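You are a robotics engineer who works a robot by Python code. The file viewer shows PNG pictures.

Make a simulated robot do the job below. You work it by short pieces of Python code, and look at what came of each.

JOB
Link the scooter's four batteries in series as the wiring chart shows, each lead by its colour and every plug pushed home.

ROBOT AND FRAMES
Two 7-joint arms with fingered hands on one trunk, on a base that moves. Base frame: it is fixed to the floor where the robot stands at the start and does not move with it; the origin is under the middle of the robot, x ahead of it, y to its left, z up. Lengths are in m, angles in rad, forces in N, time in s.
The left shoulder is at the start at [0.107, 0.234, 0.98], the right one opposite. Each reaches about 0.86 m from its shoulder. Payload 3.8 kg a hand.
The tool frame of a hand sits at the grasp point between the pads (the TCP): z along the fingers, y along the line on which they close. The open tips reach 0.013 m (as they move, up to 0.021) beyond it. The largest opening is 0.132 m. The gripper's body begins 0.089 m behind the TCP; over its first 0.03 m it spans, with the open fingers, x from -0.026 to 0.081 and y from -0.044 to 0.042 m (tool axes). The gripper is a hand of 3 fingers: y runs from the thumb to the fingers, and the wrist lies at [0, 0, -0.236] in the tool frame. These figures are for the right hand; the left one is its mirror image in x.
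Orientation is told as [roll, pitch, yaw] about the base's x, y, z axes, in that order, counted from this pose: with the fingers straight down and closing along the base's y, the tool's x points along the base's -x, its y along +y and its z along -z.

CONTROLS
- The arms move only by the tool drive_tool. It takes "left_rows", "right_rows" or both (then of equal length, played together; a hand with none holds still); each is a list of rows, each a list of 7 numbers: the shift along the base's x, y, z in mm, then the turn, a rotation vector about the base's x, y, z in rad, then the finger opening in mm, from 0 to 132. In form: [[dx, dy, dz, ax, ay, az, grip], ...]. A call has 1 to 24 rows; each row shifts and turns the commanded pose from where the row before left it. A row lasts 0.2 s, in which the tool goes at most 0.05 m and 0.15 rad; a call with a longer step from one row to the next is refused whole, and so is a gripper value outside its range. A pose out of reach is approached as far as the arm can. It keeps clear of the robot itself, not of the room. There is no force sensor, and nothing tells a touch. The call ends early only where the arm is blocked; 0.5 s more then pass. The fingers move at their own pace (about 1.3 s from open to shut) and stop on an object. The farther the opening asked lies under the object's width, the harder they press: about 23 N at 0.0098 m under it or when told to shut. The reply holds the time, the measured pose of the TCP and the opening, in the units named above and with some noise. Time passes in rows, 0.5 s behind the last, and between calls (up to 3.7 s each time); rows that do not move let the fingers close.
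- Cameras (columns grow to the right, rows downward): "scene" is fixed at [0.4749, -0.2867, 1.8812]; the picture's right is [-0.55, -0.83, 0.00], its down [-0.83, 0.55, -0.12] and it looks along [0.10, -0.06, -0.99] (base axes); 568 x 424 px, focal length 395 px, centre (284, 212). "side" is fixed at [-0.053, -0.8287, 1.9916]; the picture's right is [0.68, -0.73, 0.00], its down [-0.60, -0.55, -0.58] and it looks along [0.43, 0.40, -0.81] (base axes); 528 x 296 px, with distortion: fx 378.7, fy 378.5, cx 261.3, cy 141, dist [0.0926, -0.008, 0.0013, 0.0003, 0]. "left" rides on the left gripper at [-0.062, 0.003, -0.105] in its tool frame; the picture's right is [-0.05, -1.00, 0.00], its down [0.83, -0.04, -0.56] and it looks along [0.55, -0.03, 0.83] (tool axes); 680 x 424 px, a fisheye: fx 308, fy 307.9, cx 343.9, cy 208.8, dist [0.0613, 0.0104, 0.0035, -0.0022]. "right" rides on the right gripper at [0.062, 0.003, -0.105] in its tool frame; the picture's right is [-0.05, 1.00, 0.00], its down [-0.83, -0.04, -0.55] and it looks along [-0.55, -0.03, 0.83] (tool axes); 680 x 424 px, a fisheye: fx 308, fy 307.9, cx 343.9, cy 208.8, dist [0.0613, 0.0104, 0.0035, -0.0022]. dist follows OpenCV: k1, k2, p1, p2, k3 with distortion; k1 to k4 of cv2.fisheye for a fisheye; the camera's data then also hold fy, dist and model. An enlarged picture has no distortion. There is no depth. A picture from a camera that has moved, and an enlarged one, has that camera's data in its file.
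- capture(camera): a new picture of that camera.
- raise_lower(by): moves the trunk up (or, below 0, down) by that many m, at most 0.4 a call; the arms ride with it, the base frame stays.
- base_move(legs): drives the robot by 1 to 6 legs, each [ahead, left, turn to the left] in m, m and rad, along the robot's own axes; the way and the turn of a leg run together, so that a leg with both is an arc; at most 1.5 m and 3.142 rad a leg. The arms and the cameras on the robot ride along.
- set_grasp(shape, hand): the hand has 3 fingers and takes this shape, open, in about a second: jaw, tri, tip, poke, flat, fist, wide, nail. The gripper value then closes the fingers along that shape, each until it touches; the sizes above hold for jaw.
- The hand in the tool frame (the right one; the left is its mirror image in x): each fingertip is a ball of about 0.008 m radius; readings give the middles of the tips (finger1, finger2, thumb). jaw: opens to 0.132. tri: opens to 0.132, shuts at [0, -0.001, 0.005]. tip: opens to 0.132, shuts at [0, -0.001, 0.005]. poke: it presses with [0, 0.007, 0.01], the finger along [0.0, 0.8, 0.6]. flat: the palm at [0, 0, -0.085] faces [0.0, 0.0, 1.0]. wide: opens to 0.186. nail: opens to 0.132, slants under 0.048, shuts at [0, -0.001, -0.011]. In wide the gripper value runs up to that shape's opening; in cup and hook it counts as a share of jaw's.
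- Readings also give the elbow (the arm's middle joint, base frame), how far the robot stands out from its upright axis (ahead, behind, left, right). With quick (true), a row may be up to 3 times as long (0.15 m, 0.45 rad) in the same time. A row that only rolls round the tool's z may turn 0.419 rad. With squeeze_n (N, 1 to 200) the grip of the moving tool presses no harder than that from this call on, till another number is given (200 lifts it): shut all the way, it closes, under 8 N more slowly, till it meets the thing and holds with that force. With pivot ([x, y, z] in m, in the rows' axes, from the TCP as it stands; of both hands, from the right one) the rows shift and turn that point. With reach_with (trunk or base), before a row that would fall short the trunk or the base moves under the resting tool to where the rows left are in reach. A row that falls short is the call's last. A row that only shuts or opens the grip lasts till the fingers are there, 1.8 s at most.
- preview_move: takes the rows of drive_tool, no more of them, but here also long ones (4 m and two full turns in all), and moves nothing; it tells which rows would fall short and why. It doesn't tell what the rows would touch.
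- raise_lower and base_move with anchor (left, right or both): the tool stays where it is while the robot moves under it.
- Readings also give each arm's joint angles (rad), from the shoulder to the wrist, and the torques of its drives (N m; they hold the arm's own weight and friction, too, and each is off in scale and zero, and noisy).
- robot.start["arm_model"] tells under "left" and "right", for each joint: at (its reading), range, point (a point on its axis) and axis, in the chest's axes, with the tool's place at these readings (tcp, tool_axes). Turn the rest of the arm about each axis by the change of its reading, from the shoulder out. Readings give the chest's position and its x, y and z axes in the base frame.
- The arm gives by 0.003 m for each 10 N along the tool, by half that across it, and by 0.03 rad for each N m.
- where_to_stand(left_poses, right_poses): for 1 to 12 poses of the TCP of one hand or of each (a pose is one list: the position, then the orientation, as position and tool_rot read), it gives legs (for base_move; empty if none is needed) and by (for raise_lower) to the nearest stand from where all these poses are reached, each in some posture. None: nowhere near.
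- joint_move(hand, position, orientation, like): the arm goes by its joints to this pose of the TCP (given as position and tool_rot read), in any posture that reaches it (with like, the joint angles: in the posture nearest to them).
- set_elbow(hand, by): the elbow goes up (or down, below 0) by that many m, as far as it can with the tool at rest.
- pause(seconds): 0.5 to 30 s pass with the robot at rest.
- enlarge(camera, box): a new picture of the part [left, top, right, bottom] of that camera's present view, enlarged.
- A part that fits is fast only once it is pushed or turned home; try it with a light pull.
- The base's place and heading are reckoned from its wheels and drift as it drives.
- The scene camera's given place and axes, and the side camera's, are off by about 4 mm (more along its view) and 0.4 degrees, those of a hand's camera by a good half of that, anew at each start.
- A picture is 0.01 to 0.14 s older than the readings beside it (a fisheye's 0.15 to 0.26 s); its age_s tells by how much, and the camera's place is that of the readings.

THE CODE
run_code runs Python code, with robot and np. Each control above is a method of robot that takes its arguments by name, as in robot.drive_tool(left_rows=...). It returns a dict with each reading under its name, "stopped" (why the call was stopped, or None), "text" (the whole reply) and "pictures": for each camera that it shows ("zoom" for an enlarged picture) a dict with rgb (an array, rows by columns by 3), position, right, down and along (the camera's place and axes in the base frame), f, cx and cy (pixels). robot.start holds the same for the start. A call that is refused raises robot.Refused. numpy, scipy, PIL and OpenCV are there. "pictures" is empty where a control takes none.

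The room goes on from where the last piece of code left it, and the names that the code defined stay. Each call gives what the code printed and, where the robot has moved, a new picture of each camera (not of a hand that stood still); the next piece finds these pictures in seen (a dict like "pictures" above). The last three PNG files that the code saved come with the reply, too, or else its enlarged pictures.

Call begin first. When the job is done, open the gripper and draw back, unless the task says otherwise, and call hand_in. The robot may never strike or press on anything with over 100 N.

Request:
begin()

```text
The code runs in /workdir/runs/start0.
clock: 0.0
left_position: [0.465, 0.2076, 0.9265]
left_tool_rot: [0.0, 0.0, -0.001]
left_opening: 0.1321
left_shape: jaw
left_fingertips: [[-0.0119, 0.0743, 0.0056], [0.0119, 0.0745, 0.0045], [0.0001, -0.0756, 0.0043]]
left_joint angles: [2.004, 1.269, -0.766, 1.925, -1.271, 2.011, -0.358]
left_joint torques: [14.53, 4.82, 7.06, -1.9, 0.11, 0.04, -0.21]
left_elbow: [0.3476, 0.4473, 1.0264]
right_position: [0.402, -0.1768, 0.9003]
right_tool_rot: [0.0, -0.004, 0.0]
right_opening: 0.1321
right_shape: jaw
right_fingertips: [[0.0117, 0.0743, 0.0051], [-0.0116, 0.0739, 0.0051], [0.0007, -0.0747, 0.0046]]
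right_joint angles: [1.894, 1.203, -0.63, 2.18, 1.929, -2.011, -0.07]
right_joint torques: [14.67, 6.05, 5.78, -0.58, 0.05, -0.04, 0.08]
right_elbow: [0.3542, -0.4398, 1.0005]
trunk travel left (down, up): [-0.275, 0.207]
robot x, y, heading: [0.0011, -0.0024, 0.002]
stands out: [0.553, 0.294, 0.521, 0.514]
chest position: [0.0591, 0.0006, 0.9773]
chest axes: [[0.8296, 0.0, -0.5584], [0.0, 1.0, 0.0], [0.5584, 0.0, 0.8296]]
at 0 s; pictures: scene, right, left, side
```

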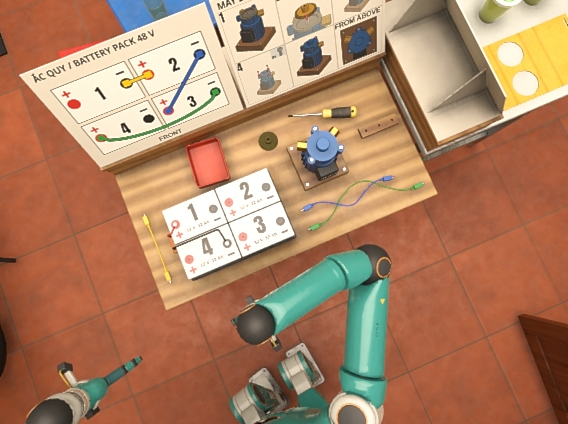

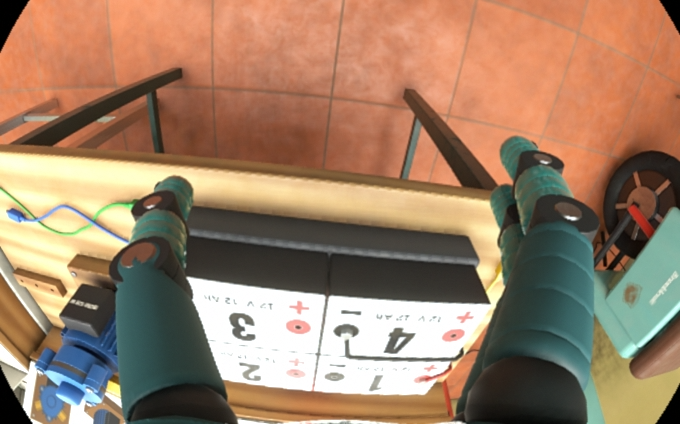

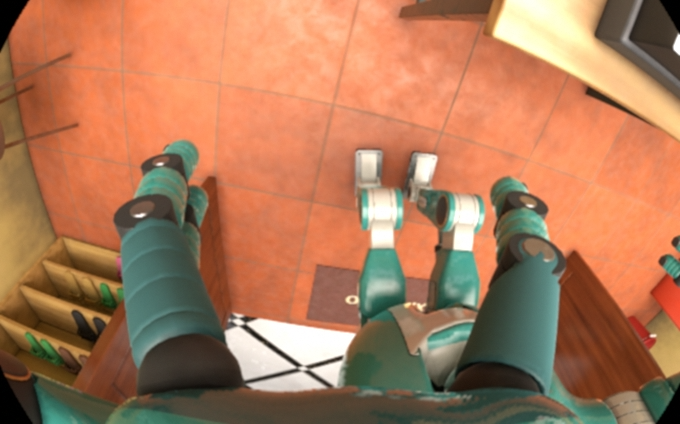

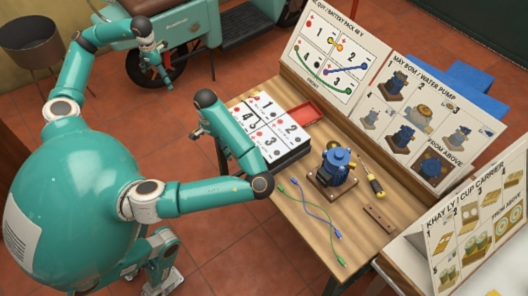

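```python
from PIL import Image
import cv2, json
def sv(p,name):
    Image.fromarray(np.asarray(p['rgb']).astype('uint8')).save(name)
print(robot.start.keys())
for k,v in robot.start['pictures'].items():
    print(k,{a:b for a,b in v.items() if a!='rgb'})
r=robot.enlarge(camera='scene',box=[20,20,260,190]); sv(r['pictures']['zoom'],'a.png')
print({a:b for a,b in r['pictures']['zoom'].items() if a!='rgb'}, r['pictures']['zoom']['rgb'].shape)
r=robot.enlarge(camera='scene',box=[130,160,310,295]); sv(r['pictures']['zoom'],'b.png')
r=robot.enlarge(camera='scene',box=[290,140,440,252]); sv(r['pictures']['zoom'],'c.png')
print(robot.start['arm_model'])
```

```text
dict_keys(['stopped', 'text', 'clock', 'left_position', 'left_tool_rot', 'left_opening', 'left_shape', 'left_fingertips', 'left_joint angles', 'left_joint torques', 'left_elbow', 'right_position', 'right_tool_rot', 'right_opening', 'right_shape', 'right_fingertips', 'right_joint angles', 'right_joint torques', 'right_elbow', 'trunk travel left (down, up)', 'robot x, y, heading', 'stands out', 'chest position', 'chest axes', 'pictures', 'arm_model'])
scene {'position': array([ 0.4749, -0.2867,  1.8812]), 'right': array([-0.5515, -0.8342,  0.    ]), 'down': array([-0.8286,  0.5477, -0.1162]), 'along': array([ 0.097 , -0.0641, -0.9932]), 'f': 394.8, 'cx': 284.0, 'cy': 212.0, 'age_s': 0.1}
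right {'position': array([ 0.3391, -0.1727,  1.0041]), 'right': array([ 0.0515,  0.9987, -0.0015]), 'down': array([ 0.8295, -0.042 ,  0.557 ]), 'along': array([ 0.5561, -0.0299, -0.8306]), 'f': 308.0, 'cx': 343.9, 'cy': 208.8, 'fy': 307.9, 'dist': array([ 0.0613,  0.0104,  0.0035, -0.0022]), 'model': 'fisheye', 'age_s': 0.225}
left {'position': array([0.527 , 0.2112, 1.0313]), 'right': array([ 0.0515, -0.9986,  0.0013]), 'down': array([-0.8305, -0.0422,  0.5555]), 'along': array([-0.5546, -0.0297, -0.8315]), 'f': 308.0, 'cx': 343.9, 'cy': 208.8, 'fy': 307.9, 'dist': array([ 0.0613,  0.0104,  0.0035, -0.0022]), 'model': 'fisheye', 'age_s': 0.197}
side {'position': array([-0.053 , -0.8287,  1.9916]), 'right': array([ 0.6812, -0.7321,  0.    ]), 'down': array([-0.5952, -0.5538, -0.5822]), 'along': array([ 0.4263,  0.3966, -0.813 ]), 'f': 378.7, 'cx': 261.3, 'cy': 141.0, 'fy': 378.5, 'dist': array([ 0.0926, -0.008 ,  0.0013,  0.0003,  0.    ]), 'model': 'radial', 'age_s': 0.083}
{'position': array([ 0.4749, -0.2867,  1.8812]), 'right': array([-0.5515, -0.8342,  0.    ]), 'down': array([-0.8286,  0.5477, -0.1162]), 'along': array([ 0.097 , -0.0641, -0.9932]), 'f': 934.5, 'cx': 624.8, 'cy': 465.2, 'age_s': 0.1} (424, 568, 3)
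{'left': {'at': [2.00294, 1.26938, -0.7655, 1.92457, -1.27112, 2.00992, -0.35709], 'range': [[-1.15192, 2.96706], [-0.40143, 2.56563], [-2.56563, 2.56563], [0.03491, 2.51327], [-2.86234, 2.86234], [-2.00713, 2.00713], [-3.00197, 3.00197]], 'point': [[0.02, 0.1739, 0.0], [0.0385, 0.2344, 0.0277], [0.0882, 0.3038, 0.0731], [0.2106, 0.4468, 0.201], [0.2295, 0.3795, 0.2721], [0.2346, 0.2079, 0.3793], [0.2653, 0.2079, 0.3337]], 'axis': [[0.0, -0.9553, -0.2955], [-0.4189, -0.2683, 0.8675], [-0.5138, -0.7177, -0.4701], [0.8301, -0.2774, -0.4837], [-0.0253, 0.8478, -0.5297], [0.7773, 0.3499, 0.5229], [-0.5583, 0.0002, 0.8297]], 'slides': [False, False, False, False, False, False, False], 'tcp': [0.3665, 0.2078, 0.1832], 'tool_axes': [[-0.8297, -0.0003, -0.5583], [-0.0002, 1.0, -0.0003], [0.5583, -0.0002, -0.8297]]}, 'right': {'at': [1.89333, 1.20201, -0.63041, 2.18009, 1.92946, -2.0101, -0.06912], 'range': [[-1.15192, 2.96706], [-0.40143, 2.56563], [-2.56563, 2.56563], [0.03491, 2.51327], [-2.86234, 2.86234], [-2.00713, 2.00713], [-3.00197, 3.00197]], 'point': [[0.02, -0.1739, 0.0], [0.0393, -0.235, 0.0257], [0.0962, -0.3019, 0.0662], [0.2343, -0.4396, 0.1835], [0.2339, -0.3599, 0.2434], [0.1961, -0.1771, 0.3216], [0.2269, -0.1771, 0.2761]], 'axis': [[0.0, -0.9553, 0.2955], [0.3169, -0.2803, -0.9061], [0.5881, -0.6915, 0.4196], [-0.7879, -0.3726, 0.4902], [-0.1868, 0.9032, 0.3863], [0.826, -0.0685, 0.5596], [0.5608, -0.0007, -0.8279]], 'slides': [False, False, False, False, False, False, False], 'tcp': [0.3287, -0.1772, 0.1259], 'tool_axes': [[-0.8279, -0.0005, -0.5608], [0.0, 1.0, -0.0008], [0.5608, -0.0007, -0.8279]]}}
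at 0 s; pictures: a.png, b.png, c.png
```

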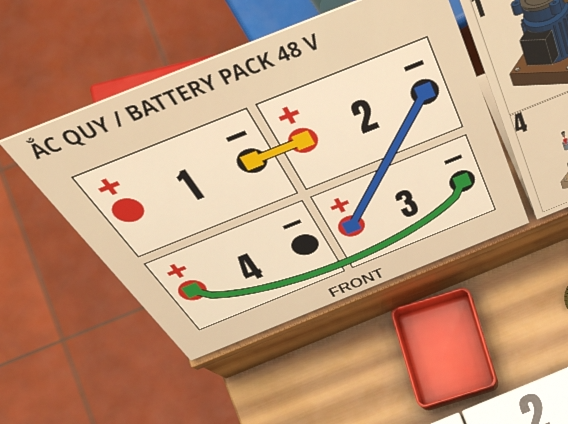

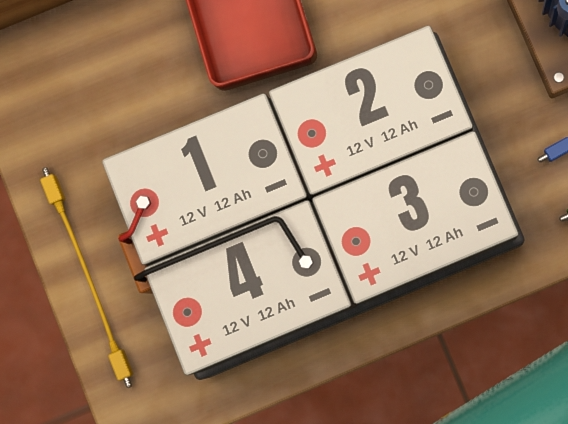

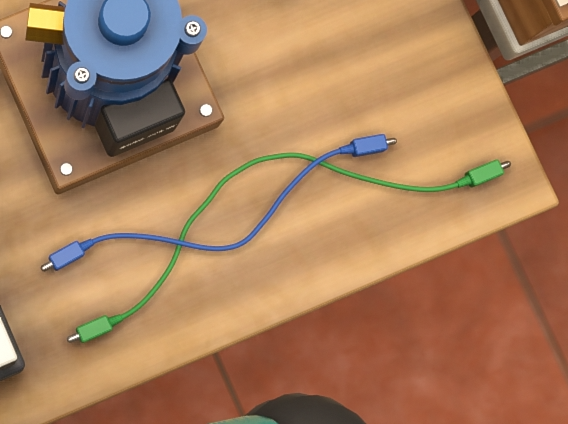

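```python
Z={}
def zoom(cam,box,name=None):
    r=robot.enlarge(camera=cam,box=box); p=r['pictures']['zoom']
    if name: sv(p,name+'.png'); Z[name]=p
    return p
zoom('side',[210,75,330,185],'s1')
zoom('side',[260,165,370,275],'s2')
zoom('scene',[125,200,225,290],'t1')
for k in Z: print(k,Z[k]['rgb'].shape,Z[k]['f'],Z[k]['cx'],Z[k]['cy'])
```

```text
s1 (296, 528, 3) 1020.9 240.7 177.6
s2 (296, 528, 3) 1031.9 118.8 -64.8
t1 (424, 568, 3) 1860.2 797.5 56.5
at 0 s; pictures: s1.png, s2.png, t1.png
```

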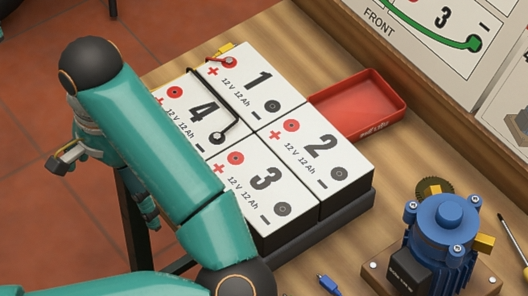

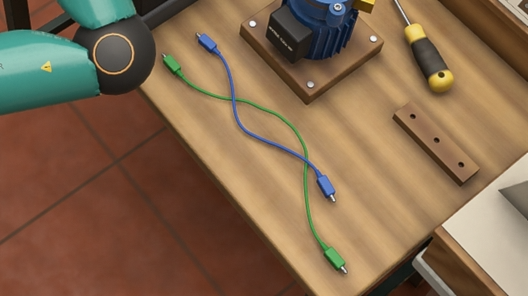

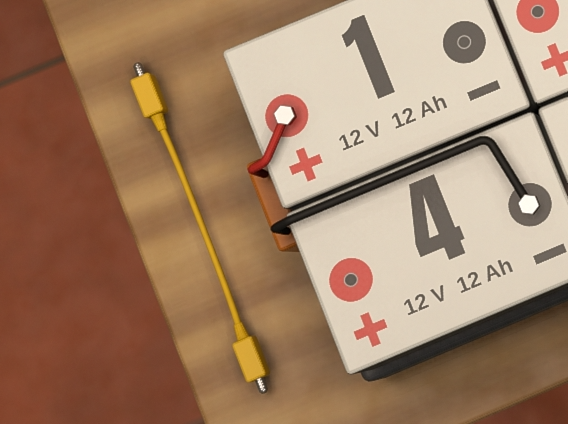

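```python
def ray(p,u,v):
    m=p.get('model')
    if m=='fisheye':
        K=np.array([[p['f'],0,p['cx']],[0,p.get('fy',p['f']),p['cy']],[0,0,1.]])
        xd=(u-p['cx'])/p['f']; yd=(v-p['cy'])/p.get('fy',p['f']); td=np.hypot(xd,yd); k=p['dist']; t=td
        for _ in range(20):
            t=td/(1+k[0]*t**2+k[1]*t**4+k[2]*t**6+k[3]*t**8)
        d=np.array([np.sin(t)*xd/max(td,1e-9),np.sin(t)*yd/max(td,1e-9),np.cos(t)])
    elif m=='radial':
        K=np.array([[p['f'],0,p['cx']],[0,p.get('fy',p['f']),p['cy']],[0,0,1.]])
        q=cv2.undistortPoints(np.array([[[u,v]]],float),K,np.array(p['dist'])).ravel()
        d=np.array([q[0],q[1],1])
    else:
        d=np.array([(u-p['cx'])/p['f'],(v-p['cy'])/p['f'],1])
    w=d[0]*np.array(p['right'])+d[1]*np.array(p['down'])+d[2]*np.array(p['along'])
    return np.array(p['position'],float),w/np.linalg.norm(w)
def proj(p,X):
    d=np.array(X,float)-p['position']; x,y,z=d@p['right'],d@p['down'],d@p['along']
    m=p.get('model')
    if m=='fisheye':
        r=np.hypot(x,y); t=np.arctan2(r,z); k=p['dist']
        td=t*(1+k[0]*t**2+k[1]*t**4+k[2]*t**6+k[3]*t**8)
        return np.array([p['cx']+p['f']*td*x/max(r,1e-9),p['cy']+p['fy']*td*y/max(r,1e-9)])
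    if m=='radial':
        a,b=x/z,y/z; k=p['dist']; r2=a*a+b*b; s=1+k[0]*r2+k[1]*r2*r2
        return np.array([p['cx']+p['f']*(a*s+2*k[2]*a*b+k[3]*(r2+2*a*a)),p['cy']+p['fy']*(b*s+k[2]*(r2+2*b*b)+2*k[3]*a*b)])
    return np.array([p['cx']+p['f']*x/z,p['cy']+p['f']*y/z])
def onz(p,u,v,z):
    o,d=ray(p,u,v); return o+d*(z-o[2])/d[2]
def tri(obs):
    A=np.zeros((3,3)); b=np.zeros(3); R=[]
    for p,u,v in obs:
        o,d=ray(p,u,v); M=np.eye(3)-np.outer(d,d); A+=M; b+=M@o; R.append((o,M))
    X=np.linalg.solve(A,b)
    return X,[float(np.linalg.norm(M@(X-o))) for o,M in R]
np.set_printoptions(precision=4,suppress=True)
Z['b']=zoom('scene',[130,160,310,295]); Z['c']=zoom('scene',[290,140,440,252])
for n,a,b in [('1-',(262,153),(272,106)),('2+',(311,133),(291,125)),('2-',(428,85),(338,173)),('3+',(355,241),(235,158)),('3-',(473,192),(282,209)),('4+',(187,312),(175,92)),('4-',(305,261),(218,136))]:
    print(n,tri([(Z['b'],*a),(Z['s1'],*b)]))
for n,a,b in [('blueL',(66,255),(207,42)),('blueR',(369,145),(326,186)),('greenL',(94,329),(173,65)),('greenR',(486,173),(335,258))]:
    print(n,tri([(Z['c'],*a),(Z['s2'],*b)]))
```

```text
1- (array([ 0.6931, -0.1989,  0.8137]), [0.0003498019194287572, 0.0003498019194288138])
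2+ (array([ 0.6844, -0.244 ,  0.8147]), [0.00013099664642292574, 0.00013099664642292862])
2- (array([ 0.6632, -0.3516,  0.817 ]), [0.0003567111516544877, 0.0003567111516546569])
3+ (array([ 0.5844, -0.225 ,  0.8143]), [0.0003341518749391898, 0.0003341518749393496])
3- (array([ 0.5639, -0.3331,  0.8148]), [4.75822194644903e-05, 4.758221946463023e-05])
4+ (array([ 0.6132, -0.0728,  0.8137]), [0.00042694111991061845, 0.00042694111991074314])
4- (array([ 0.5939, -0.1809,  0.8182]), [0.0006024215021060932, 0.0006024215021060259])
blueL (array([ 0.5614, -0.4268,  0.7231]), [3.4919104698354453e-05, 3.4919104698427996e-05])
blueR (array([ 0.5028, -0.6754,  0.7225]), [0.0006772366474415133, 0.0006772366474415135])
greenL (array([ 0.5021, -0.4138,  0.7192]), [0.0010549624862750337, 0.001054962486274977])
greenR (array([ 0.434 , -0.7389,  0.7238]), [0.0009645215121476901, 0.0009645215121479886])
at 0 s; pictures: 008_zoom.png, 009_zoom.png
```

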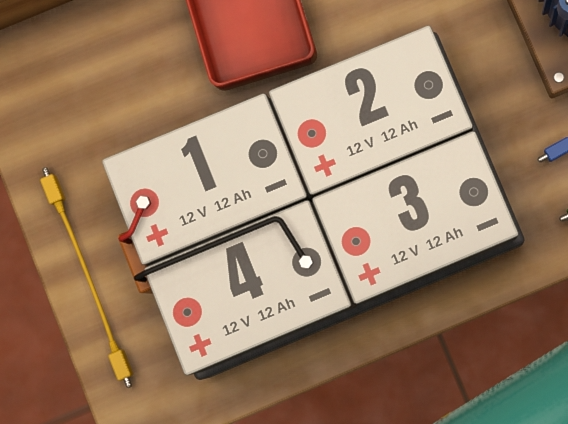

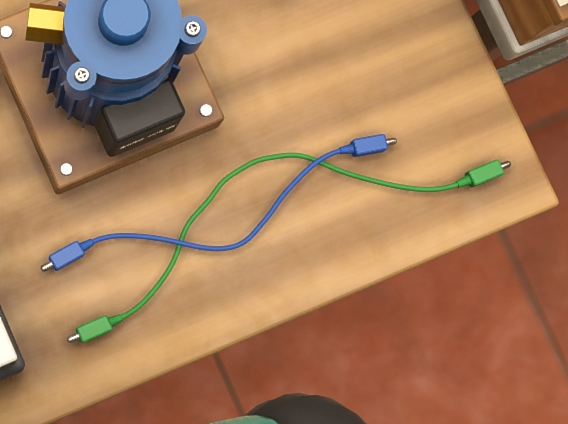

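```python
zoom('scene',[290,180,385,251],'c1')
zoom('scene',[345,150,440,221],'c2')
zoom('side',[260,165,348,214],'s3')
for n,uv in [('ytip1',(138,65)),('yb1f',(141,76)),('yb1r',(153,115)),('yb2r',(244,338)),('yb2f',(257,377)),('ytip2',(263,391))]:
    print(n,onz(Z['t1'],*uv,0.722))
```

```text
ytip1 [ 0.8117 -0.0136  0.722 ]
yb1f [ 0.8047 -0.0115  0.722 ]
yb1r [ 0.7796 -0.0051  0.722 ]
yb2r [0.6305 0.0195 0.722 ]
yb2f [0.6059 0.0252 0.722 ]
ytip2 [0.5966 0.0266 0.722 ]
at 0 s; pictures: c1.png, c2.png, s3.png
```

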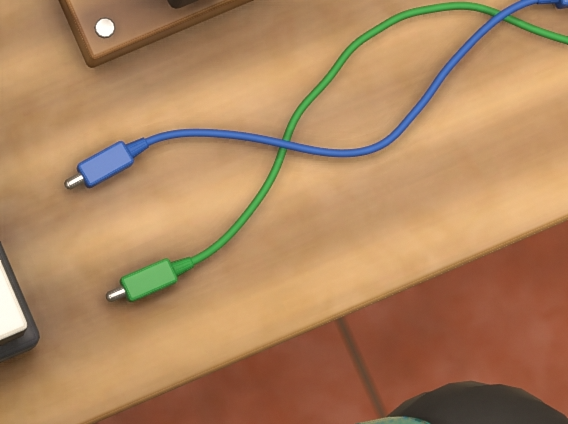

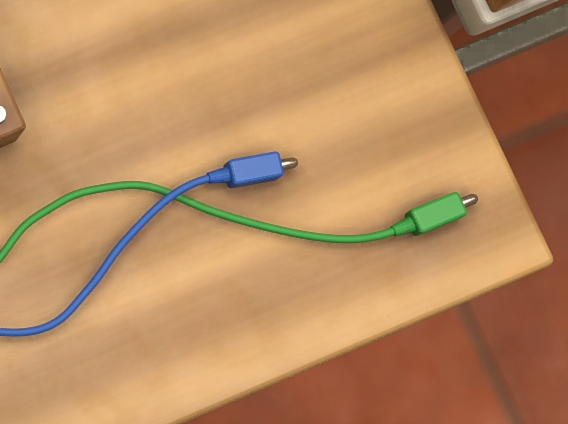

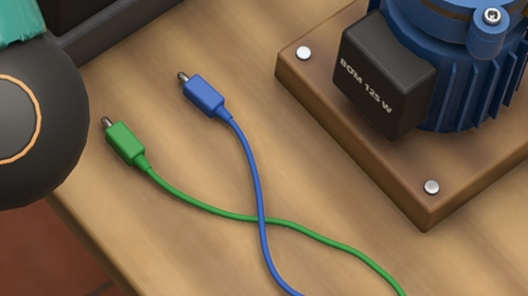

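```python
import time,datetime
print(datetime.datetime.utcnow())
for sh in ['tri','tip','nail']:
    r=robot.set_grasp(shape=sh,hand='left')
    print(sh,r['left_opening'],r['left_fingertips'])
    for g in [40,25,14,0]:
        r=robot.drive_tool(left_rows=[[0,0,0,0,0,0,g]])
        print('  ',g,r['left_opening'],np.array(r['left_fingertips']).tolist())
        if g==14: sv(r['pictures']['left'],sh+'.png')
print(r['text'])
```

```text
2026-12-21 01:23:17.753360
tri 0.1321 [[-0.0119, 0.0743, 0.0056], [0.0119, 0.0745, 0.0045], [0.0001, -0.0756, 0.0043]]
   40 0.0398 [[-0.0119, 0.0271, 0.005], [0.0115, 0.0274, 0.0056], [-0.0001, -0.0275, 0.0038]]
   25 0.025 [[-0.0126, 0.0192, 0.0054], [0.0117, 0.0186, 0.0046], [0.0001, -0.0211, 0.0043]]
   14 0.0146 [[-0.012, 0.0139, 0.0051], [0.0118, 0.0131, 0.005], [-0.0004, -0.0148, 0.0032]]
Traceback (most recent call last):
  File "code5", line 10, in <module>
    if g==14: sv(r['pictures']['left'],sh+'.png')
                 ~~~~~~~~~~~~~^^^^^^^^
KeyError: 'left'
at 6 s; pictures: scene, left, side
```

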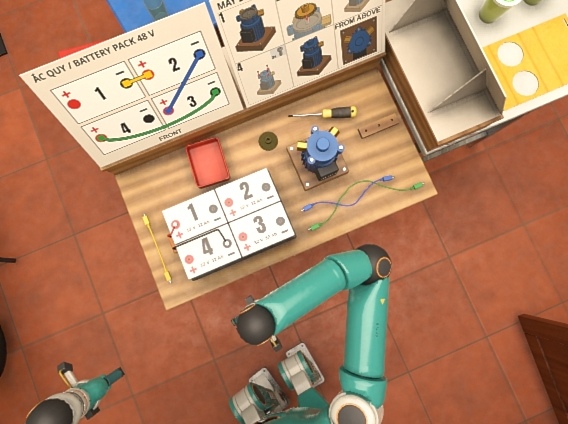

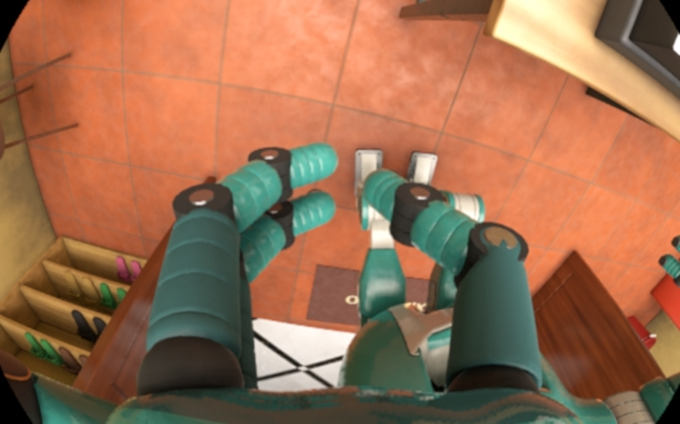

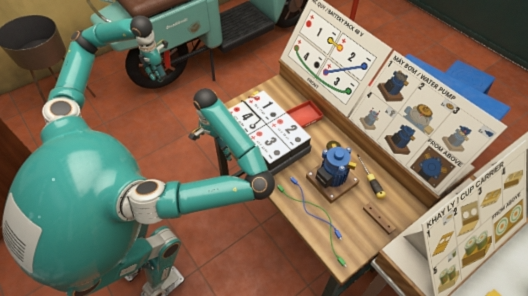

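```python
def cap(cam,name=None):
    r=robot.capture(camera=cam); p=r['pictures'][cam]
    if name: sv(p,name+'.png'); Z[name]=p
    return p
for sh in ['tip','nail']:
    r=robot.set_grasp(shape=sh,hand='left')
    print(sh,r['left_opening'],r['left_fingertips'])
    for g in [40,25,14,0]:
        r=robot.drive_tool(left_rows=[[0,0,0,0,0,0,g]])
        print('  ',g,r['left_opening'],np.array(r['left_fingertips']).tolist())
        if g==14: cap('left',sh)
print(r['text'])
```

```text
tip 0.1219 [[-0.0122, 0.0721, 0.0068], [0.0116, 0.0714, 0.006], [0.0, -0.0718, 0.0041]]
   40 0.0392 [[-0.0129, 0.0275, 0.0064], [0.0123, 0.027, 0.0058], [-0.0003, -0.0294, 0.0037]]
   25 0.0247 [[-0.0115, 0.0199, 0.0053], [0.0115, 0.0201, 0.005], [0.0003, -0.0206, 0.0046]]
   14 0.015 [[-0.0124, 0.0115, 0.0032], [0.012, 0.0115, 0.0025], [-0.0004, -0.0103, 0.0008]]
   0 0.0001 [[-0.0117, 0.0037, 0.0042], [0.0116, 0.0031, 0.0044], [0.0001, -0.0021, 0.0026]]
nail 0.131 [[-0.011, 0.0652, 0.0078], [0.0124, 0.065, 0.0071], [0.0004, -0.0683, 0.007]]
   40 0.0405 [[-0.0126, 0.028, -0.0107], [0.0123, 0.028, -0.0109], [-0.0003, -0.0287, -0.0122]]
   25 0.0259 [[-0.0123, 0.02, -0.0107], [0.0114, 0.0202, -0.0108], [-0.0001, -0.0224, -0.0124]]
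   14 0.0148 [[-0.0122, 0.0157, -0.0098], [0.0124, 0.0148, -0.0104], [0.0, -0.0163, -0.0126]]
   0 0.0001 [[-0.0121, 0.0038, -0.012], [0.0123, 0.0036, -0.0117], [-0.0005, -0.0068, -0.0133]]
clock: 19.8
left_position: [0.465, 0.2075, 0.9265]
left_tool_rot: [0.0, 0.0, -0.001]
left_opening: 0.0001
left_shape: nail
left_fingertips: [[-0.0121, 0.0038, -0.012], [0.0123, 0.0036, -0.0117], [-0.0005, -0.0068, -0.0133]]
left_joint angles: [2.004, 1.269, -0.766, 1.925, -1.271, 2.011, -0.358]
left_joint torques: [14.41, 4.65, 7.09, -1.79, 0.11, 0.05, -0.21]
left_elbow: [0.3476, 0.4473, 1.0264]
right_position: [0.402, -0.1768, 0.9003]
right_tool_rot: [0.0, -0.004, 0.0]
right_opening: 0.1321
right_shape: jaw
right_fingertips: [[0.0117, 0.0743, 0.0051], [-0.0116, 0.0739, 0.0051], [0.0007, -0.0747, 0.0046]]
right_joint angles: [1.894, 1.203, -0.63, 2.18, 1.929, -2.011, -0.07]
right_joint torques: [14.25, 5.49, 5.56, -1.02, 0.02, -0.04, 0.03]
right_elbow: [0.3542, -0.4398, 1.0005]
left joints allow a turn about the tool's z of: [2.618, -3.491]
trunk travel left (down, up): [-0.275, 0.207]
robot x, y, heading: [0.0011, -0.0024, 0.002]
stands out: [0.553, 0.294, 0.521, 0.514]
chest position: [0.0591, 0.0006, 0.9773]
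chest axes: [[0.8296, 0.0, -0.5584], [0.0, 1.0, 0.0], [0.5584, 0.0, 0.8296]]
at 20 s; pictures: scene, left, side, tip.png, nail.png
```

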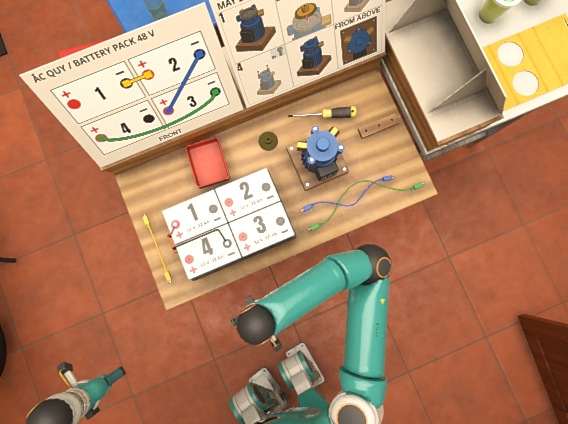

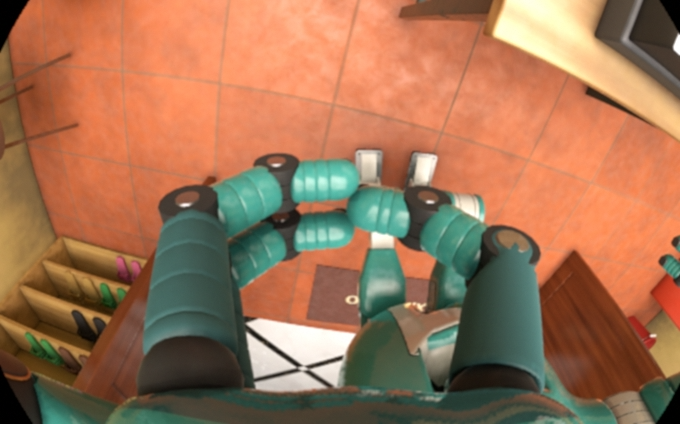

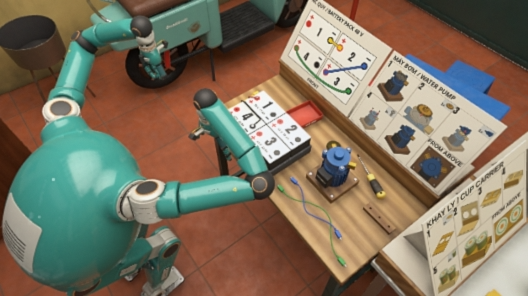

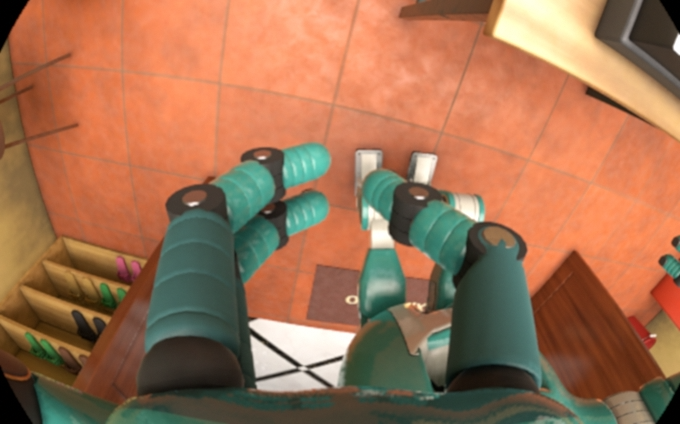

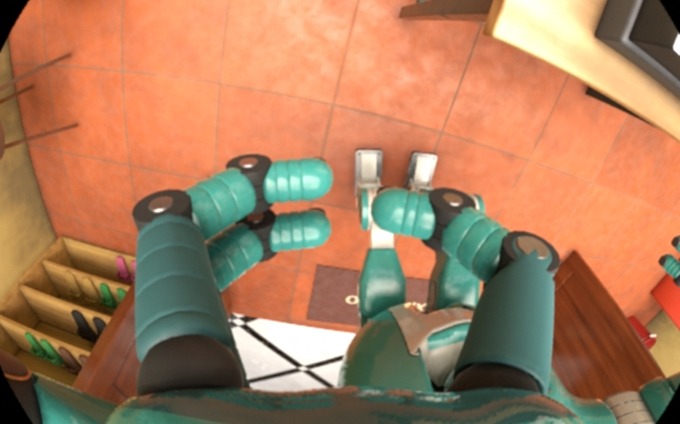

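```python
S=robot.start['pictures']['scene']
for n,uv,z in [('tabFL',(166,308),.715),('tabFR',(437,194),.715),('tabBL',(115,175),.715),('footL',(262,372),0.03),('footR',(298,348),0.03)]:
    print(n,onz(S,*uv,z))
for n,uv in [('packBL',(104,160)),('packBR',(431,27)),('packFR',(517,234)),('packFL',(187,375))]:
    print(n,onz(Z['b'],*uv,0.814))
print('pump',tri([(S,323,144),(robot.start['pictures']['side'],339,154)]))
r=robot.set_grasp(shape='jaw',hand='left')
r=robot.raise_lower(by=0.12)
print(r['text'])
```

```text
tabFL [0.5438 0.0768 0.715 ]
tabFR [ 0.3817 -0.7735  0.715 ]
tabBL [0.9625 0.0002 0.715 ]
footL [0.1046 0.0769 0.03  ]
footR [ 0.1022 -0.1165  0.03  ]
packBL [ 0.7636 -0.0817  0.814 ]
packBR [ 0.7058 -0.3825  0.814 ]
packFR [ 0.5128 -0.3448  0.814 ]
packFL [ 0.5677 -0.0446  0.814 ]
pump (array([ 0.6617, -0.5296,  0.8996]), [3.861723577239939e-06, 3.8617235772581995e-06])
clock: 22.7
left_position: [0.4666, 0.2083, 1.0449]
left_tool_rot: [-0.001, 0.002, 0.0]
left_opening: 0.1318
left_shape: jaw
left_fingertips: [[-0.0127, 0.0738, 0.0047], [0.0122, 0.0731, 0.0049], [-0.0003, -0.0751, 0.004]]
left_joint angles: [1.84, 1.189, -0.777, 1.829, -1.323, 2.007, -0.429]
left_joint torques: [16.09, 5.65, 7.6, -1.62, 0.23, 0.16, -0.21]
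left_elbow: [0.3299, 0.4398, 1.1496]
right_position: [0.4025, -0.1771, 1.0192]
right_tool_rot: [0.0, -0.002, 0.0]
right_opening: 0.1321
right_shape: jaw
right_fingertips: [[0.0117, 0.0743, 0.0051], [-0.0116, 0.0739, 0.0051], [0.0007, -0.0747, 0.0046]]
right_joint angles: [1.728, 1.138, -0.651, 2.096, 1.871, -2.012, -0.148]
right_joint torques: [15.79, 5.51, 5.31, -0.89, -0.11, -0.03, 0.07]
right_elbow: [0.3353, -0.4368, 1.1193]
trunk travel left (down, up): [-0.395, 0.087]
robot x, y, heading: [0.0012, -0.0024, 0.002]
stands out: [0.554, 0.28, 0.513, 0.51]
chest position: [0.0349, 0.0007, 1.0951]
chest axes: [[0.9104, 0.0, -0.4137], [0.0, 1.0, 0.0], [0.4137, 0.0, 0.9104]]
at 23 s; pictures: scene, right, left, side
```

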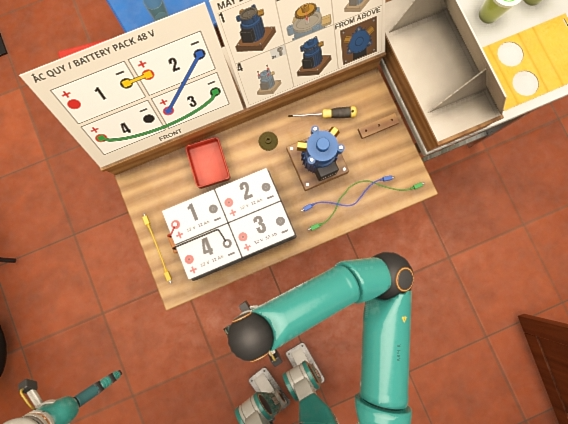

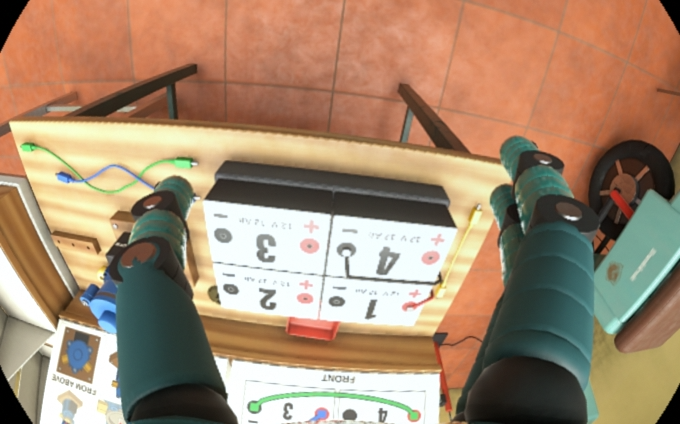

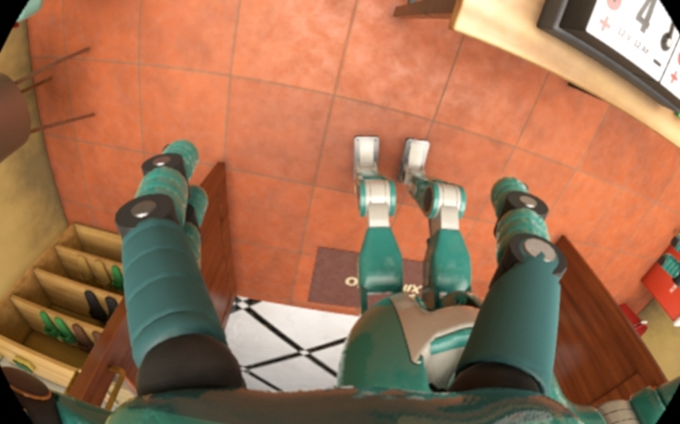

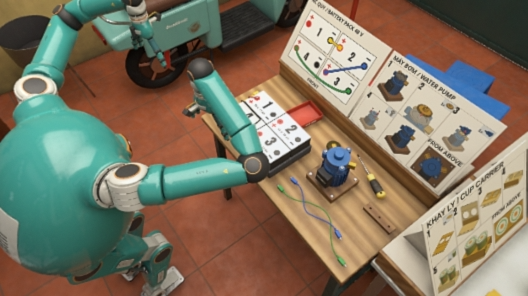

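```python
from scipy.spatial.transform import Rotation as Rot
from scipy.optimize import least_squares
AM=robot.start['arm_model']
R0=np.array([[-1,0,0],[0,1,0],[0,0,-1.]])
def rpy2R(rpy): return Rot.from_euler('xyz',rpy).as_matrix()@R0
def R2rpy(R): return Rot.from_matrix(R@R0.T).as_euler('xyz')
def rv(a,t): 
    a=np.array(a,float); return Rot.from_rotvec(a/np.linalg.norm(a)*t).as_matrix()
def rod(a,t):
    K=np.array([[0,-a[2],a[1]],[a[2],0,-a[0]],[-a[1],a[0],0]]); return np.eye(3)+np.sin(t)*K+(1-np.cos(t))*K@K
MD={h:dict(at=np.array(AM[h]['at']),rg=np.array(AM[h]['range']),pt=np.array(AM[h]['point']),ax=np.array([np.array(a)/np.linalg.norm(a) for a in AM[h]['axis']]),tcp=np.array(AM[h]['tcp']),Rt=np.array(AM[h]['tool_axes']).T) for h in AM}
def fk(h,q,chest,pts=False):
    m=MD[h]; R=np.array(chest[1]); t=np.array(chest[0],float); P=[]
    for i in range(7):
        P.append(R@m['pt'][i]+t)
        Ri=rod(m['ax'][i],q[i]-m['at'][i]); t=t+R@(m['pt'][i]-Ri@m['pt'][i]); R=R@Ri
    p=R@m['tcp']+t
    return (p,R@m['Rt'],P) if pts else (p,R@m['Rt'])
def chest_of(r): return (np.array(r['chest position']),np.array(r['chest axes']).T)
for h in ['left','right']:
    p,R=fk(h,r[h+'_joint angles'],chest_of(r)); print(p,r[h+'_position'],R2rpy(R))
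def ik(h,p,R,chest,q0,w=0.003):
    m=MD[h]; lo,hi=m['rg'][:,0],m['rg'][:,1]; q0=np.clip(q0,lo+1e-3,hi-1e-3)
    def f(q):
        a,B=fk(h,q,chest); return np.r_[a-p,0.3*Rot.from_matrix(B@R.T).as_rotvec(),w*(q-q0)]
    s=least_squares(f,q0,bounds=(lo,hi),max_nfev=60); e=f(s.x)
    return s.x,np.linalg.norm(e[:6]),np.min(np.minimum(s.x-lo,hi-s.x))
def Ryaw(y): return rpy2R([0,0,y])
def chest_at(c,x,y,th):
    Rz=rv([0,0,1],th); return (Rz@c[0]+[x,y,0],Rz@c[1])
C1=chest_of(r); C0=chest_of(robot.start)
qL=np.array(r['left_joint angles']); qR=np.array(r['right_joint angles'])
def axes(z,y):
    z=np.array(z,float);z/=np.linalg.norm(z);y=np.array(y,float);y=y-z*(y@z);y/=np.linalg.norm(y);return np.c_[np.cross(y,z),y,z]
socks={'1-':(0.6931,-0.1989),'2+':(0.6844,-0.244),'2-':(0.6632,-0.3516),'3+':(0.5844,-0.225),'3-':(0.5639,-0.3331),'4+':(0.6132,-0.0728)}
for cn,C in [('mid',C1),('low',C0)]:
  for st in [(0.12,-0.17,-0.19)]:
    ch=chest_at(C,*st); print(cn,st)
    for n,p,y in [('y1',(0.792,-0.008,.73),-0.25),('y2',(0.618,0.022,.73),-0.23),('bl',(0.561,-0.427,.73),1.5),('br',(0.503,-0.675,.73),-1.9),('gr',(0.434,-0.739,.73),-1.7)]:
        q,e,mg=ik('right',np.array(p),Ryaw(y),ch,qR); print(' R',n,q.round(2),round(e,4),round(mg,2))
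    for n,s in socks.items():
        q,e,mg=ik('left',np.array([*s,.83]),Ryaw(-0.6),ch,qL); print(' L',n,q.round(2),round(e,4),round(mg,2))
    P=np.array([0.64,-0.22,0.93]); a=-0.19
    zR=rv([0,0,1],a)@np.array([1,1,0]); zL=rv([0,0,1],a)@np.array([1,-1,0])
    for s in (1,-1):
        q,e,mg=ik('right',P,axes(zR,[0,0,s]),ch,qR); print(' R ho',s,q.round(2),round(e,4),round(mg,2))
    q,e,mg=ik('left',P,axes(zL,zR),ch,qL); print(' L ho',q.round(2),round(e,4),round(mg,2))
```

```text
[0.4655 0.2085 1.0447] [0.4666, 0.2083, 1.0449] [-0.0032  0.0019  0.0005]
[ 0.4019 -0.1771  1.018 ] [0.4025, -0.1771, 1.0192] [-0.0006 -0.     -0.0012]
mid (0.12, -0.17, -0.19)
 R y1 [ 1.95 -0.27 -1.4   0.19  1.53 -1.15 -0.64] 0.1159 0.13
 R y2 [ 1.98 -0.4  -1.5   0.29  1.62 -1.3  -0.43] 0.0228 0.0
 R bl [ 1.43  1.   -1.16  1.82  1.29 -1.45 -2.13] 0.0001 0.56
 R br [ 1.    1.46 -0.83  1.69  1.45 -1.29  0.63] 0.0001 0.72
 R gr [ 0.98  1.72 -1.04  1.73  1.64 -1.03  0.25] 0.0001 0.78
 L 1- [ 1.71  0.71 -1.1   1.4  -1.74  1.64 -0.95] 0.0001 0.37
 L 2+ [ 1.76  0.59 -1.13  1.31 -1.74  1.63 -0.92] 0.0001 0.38
 L 2- [ 1.89  0.28 -1.18  0.95 -1.74  1.59 -0.92] 0.0001 0.41
 L 3+ [ 1.67  0.7  -1.1   1.78 -1.75  1.69 -0.58] 0.0 0.32
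 L 3- [ 1.8   0.39 -1.17  1.48 -1.76  1.66 -0.54] 0.0 0.35
 L 4+ [ 1.48  1.12 -0.98  1.98 -1.69  1.64 -0.82] 0.0 0.37
 R ho 1 [ 0.59  0.14 -0.33  2.14  0.49 -0.68 -0.23] 0.0001 0.37
 R ho -1 [ 1.62  0.95 -1.63  2.18 -0.68 -0.93 -1.15] 0.0002 0.34
 L ho [ 0.6   0.73 -0.4   2.22 -2.7   0.4  -1.27] 0.0001 0.16
low (0.12, -0.17, -0.19)
 R y1 [ 2.29 -0.21 -1.33  0.19  1.58 -1.36 -0.63] 0.0895 0.16
 R y2 [ 2.29 -0.32 -1.14  0.39  1.39 -1.58 -0.35] 0.0009 0.08
 R bl [ 1.63  1.11 -0.88  2.01  1.46 -1.75 -2.04] 0.0001 0.26
 R br [ 1.32  1.78 -0.85  1.87  1.7  -1.38  0.65] 0.0001 0.63
 R gr [ 0.51  1.23  0.47  1.86  1.26 -2.01  0.19] 0.0001 0.0
 L 1- [ 2.01  0.81 -0.96  1.5  -1.62  1.88 -0.86] 0.0 0.13
 L 2+ [ 2.06  0.69 -1.    1.41 -1.64  1.86 -0.82] 0.0001 0.14
 L 2- [ 2.19  0.39 -1.07  1.08 -1.67  1.81 -0.82] 0.0001 0.2
 L 3+ [ 1.98  0.76 -0.93  1.85 -1.54  1.91 -0.47] 0.0 0.1
 L 3- [ 2.11  0.46 -1.02  1.56 -1.6   1.87 -0.44] 0.0 0.14
 L 4+ [ 1.77  1.2  -0.75  2.04 -1.46  1.9  -0.72] 0.0 0.11
 R ho 1 [ 1.05  0.31 -0.33  2.38  0.32 -1.05  0.23] 0.0001 0.13
 R ho -1 [ 1.78  1.09 -1.24  2.41 -0.17 -0.95 -1.55] 0.0001 0.1
 L ho [ 0.96  0.9  -0.26  2.47 -2.65  0.75 -0.98] 0.0001 0.05
at 23 s; pictures: none, as the robot has not moved
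```

```python
r=robot.base_move(legs=[[0.11,-0.165,0],[0,0,-0.19]])
print(r['text'])
```

```text
clock: 25.6
left_position: [0.6057, -0.0465, 1.0456]
left_tool_rot: [-0.003, 0.0, -0.189]
left_opening: 0.1318
left_shape: jaw
left_fingertips: [[-0.0127, 0.0738, 0.0047], [0.0122, 0.0731, 0.0049], [-0.0003, -0.0751, 0.004]]
left_joint angles: [1.841, 1.189, -0.777, 1.831, -1.323, 2.007, -0.426]
left_joint torques: [14.69, 5.49, 7.4, -1.4, 0.13, -0.1, -0.21]
left_elbow: [0.5162, 0.2028, 1.1482]
right_position: [0.4701, -0.4138, 1.0188]
right_tool_rot: [0.001, -0.005, -0.187]
right_opening: 0.1321
right_shape: jaw
right_fingertips: [[0.0117, 0.0743, 0.0051], [-0.0116, 0.0739, 0.0051], [0.0007, -0.0747, 0.0046]]
right_joint angles: [1.73, 1.136, -0.651, 2.098, 1.869, -2.012, -0.148]
right_joint torques: [16.2, 5.44, 5.52, -1.47, 0.02, -0.05, 0.01]
right_elbow: [0.3549, -0.6557, 1.1207]
trunk travel left (down, up): [-0.395, 0.086]
robot x, y, heading: [0.1106, -0.1578, -0.189]
stands out: [0.553, 0.28, 0.514, 0.51]
chest position: [0.1447, -0.1691, 1.0956]
chest axes: [[0.8942, -0.1718, -0.4134], [0.1886, 0.9821, -0.0002], [0.406, -0.0778, 0.9106]]
at 26 s; pictures: scene, right, left, side
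```

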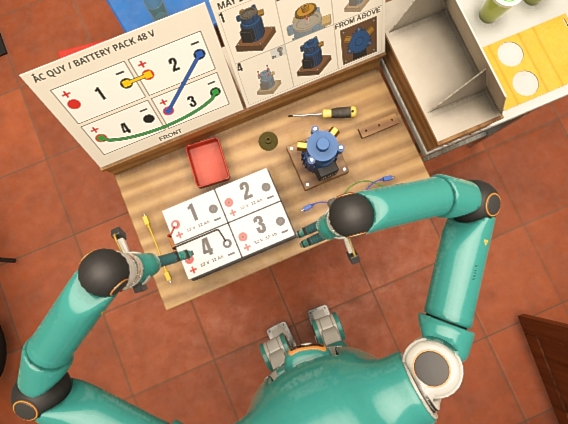

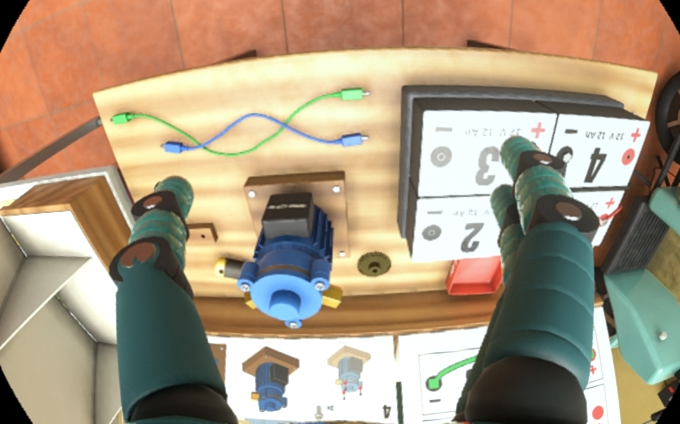

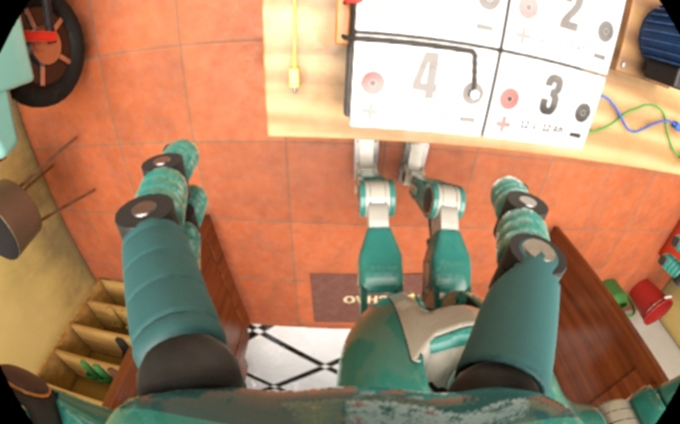

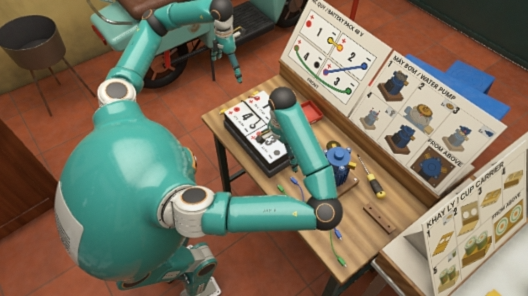

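```python
ST={'r':r}; G={'left':132,'right':132}
def upd(r):
    if 'left_position' in r and 'right_position' in r: ST['r']=r
    return r
def pose(h,r=None):
    r=r or ST['r']; return np.array(r[h+'_position'],float),rpy2R(r[h+'_tool_rot'])
def mkrows(p0,Ra,p1,Rb,g,n):
    d=(np.array(p1)-p0)*1000/n; w=Rot.from_matrix(Rb@Ra.T).as_rotvec()/n
    return [[*map(float,d),*map(float,w),float(g)] for _ in range(n)]
def nsteps(p0,Ra,p1,Rb,step,astep):
    return max(1,int(np.ceil(max(np.linalg.norm(np.array(p1)-p0)/step,np.linalg.norm(Rot.from_matrix(Rb@Ra.T).as_rotvec())/astep))))
def send(rows,**kw):
    n=len(next(iter(rows.values())))
    for i in range(0,n,24):
        r=upd(robot.drive_tool(**{h+'_rows':v[i:i+24] for h,v in rows.items()},**kw))
        if r['stopped']: print('STOPPED',r['stopped']); raise RuntimeError('stopped')
    return r
def go(targets,step=0.025,astep=0.1,quiet=False,**kw):
    # targets: {hand:(p,R)}
    T={}
    for h,(p,R) in targets.items():
        p0,Ra=pose(h); T[h]=(p0,Ra,p0 if p is None else np.array(p,float),Ra if R is None else R)
    n=max(nsteps(*t,step,astep) for t in T.values())
    r=send({h:mkrows(*t,G[h],n) for h,t in T.items()},**kw)
    for h,t in T.items():
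        p,R=pose(h); e=(p-t[2])*1000; a=Rot.from_matrix(R@t[3].T).as_rotvec()
        if not quiet or np.linalg.norm(e)>3 or np.linalg.norm(a)>0.02: print(h,'at',p,'err mm',e.round(1),'rad',a.round(3),'q',np.round(r[h+'_joint angles'],2).tolist(),'open',r[h+'_opening'])
    return r
def prev(h,p,R):
    p0,Ra=pose(h); n=min(24,nsteps(p0,Ra,p,R,0.03,0.12))
    r=robot.preview_move(**{h+'_rows':mkrows(p0,Ra,p,R,G[h],n)}); return r['text']
def grip(h,g,**kw):
    G[h]=g; r=send({h:[[0,0,0,0,0,0,g]]},**kw); return r
def shift(h,d,step=0.01,w=(0,0,0),**kw):
    d=np.array(d,float); w=np.array(w,float); n=max(1,int(np.ceil(max(np.linalg.norm(d)/step,np.linalg.norm(w)/0.08))))
    return send({h:[[*map(float,d*1000/n),*map(float,w/n),float(G[h])]]*n},**kw)
def cap(cam,name=None):
    r=upd(robot.capture(camera=cam)); p=r['pictures'][cam]; p['r']=ST['r']; p['cam']=cam
    if name: sv(p,name+'.png'); Z[name]=p
    return p
def zoom(cam,box,name=None):
    r=upd(robot.enlarge(camera=cam,box=[int(round(b)) for b in box])); p=r['pictures']['zoom']; p['r']=ST['r']; p['cam']=cam
    if name: sv(p,name+'.png'); Z[name]=p
    return p
print(prev('left',[0.66,-0.19,0.95],Ryaw(-0.5)))
print(prev('right',[0.47,-0.52,1.0],Ryaw(-0.19)))
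go({'right':([0.47,-0.52,1.0],Ryaw(-0.19)),'left':([0.66,-0.19,0.95],Ryaw(-0.5))})
rr=robot.capture(camera='left'); print(rr.keys())
rr=robot.enlarge(camera='left',box=[250,60,450,185]); print(rr.keys(),{a:b for a,b in rr['pictures']['zoom'].items() if a!='rgb'})
```

```text
every row is in reach
left fingertips at the last pose, as now bent (base frame): [[0.706, -0.131, 0.945], [0.685, -0.119, 0.945], [0.624, -0.256, 0.946]]
every row is in reach
right fingertips at the last pose, as now bent (base frame): [[0.473, -0.444, 0.996], [0.497, -0.449, 0.996], [0.457, -0.593, 0.997]]
right at [ 0.4714 -0.5201  1.0018] err mm [ 1.4 -0.1  1.8] rad [ 0.    -0.005  0.001] q [1.71, 1.54, -0.84, 2.06, 1.88, -1.8, -0.57] open 0.1321
left at [ 0.661  -0.1905  0.9492] err mm [ 1.  -0.5 -0.8] rad [ 0.005  0.005 -0.   ] q [1.98, 0.82, -1.19, 1.48, -1.48, 1.71, -0.77] open 0.1318
dict_keys(['stopped', 'text', 'taken', 'pictures'])
dict_keys(['stopped', 'text', '3.09 times; it has an f, cx and cy of its own', 'pictures']) {'position': array([ 0.7168, -0.2162,  1.0546]), 'right': array([-0.4331, -0.9013, -0.0012]), 'down': array([-0.7475,  0.3585,  0.5592]), 'along': array([-0.5035,  0.2431, -0.829 ]), 'f': 950.7, 'cx': 318.0, 'cy': 630.6, 'age_s': 0.202}
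at 28 s; pictures: scene, right, left, side, 040_zoom.png
```

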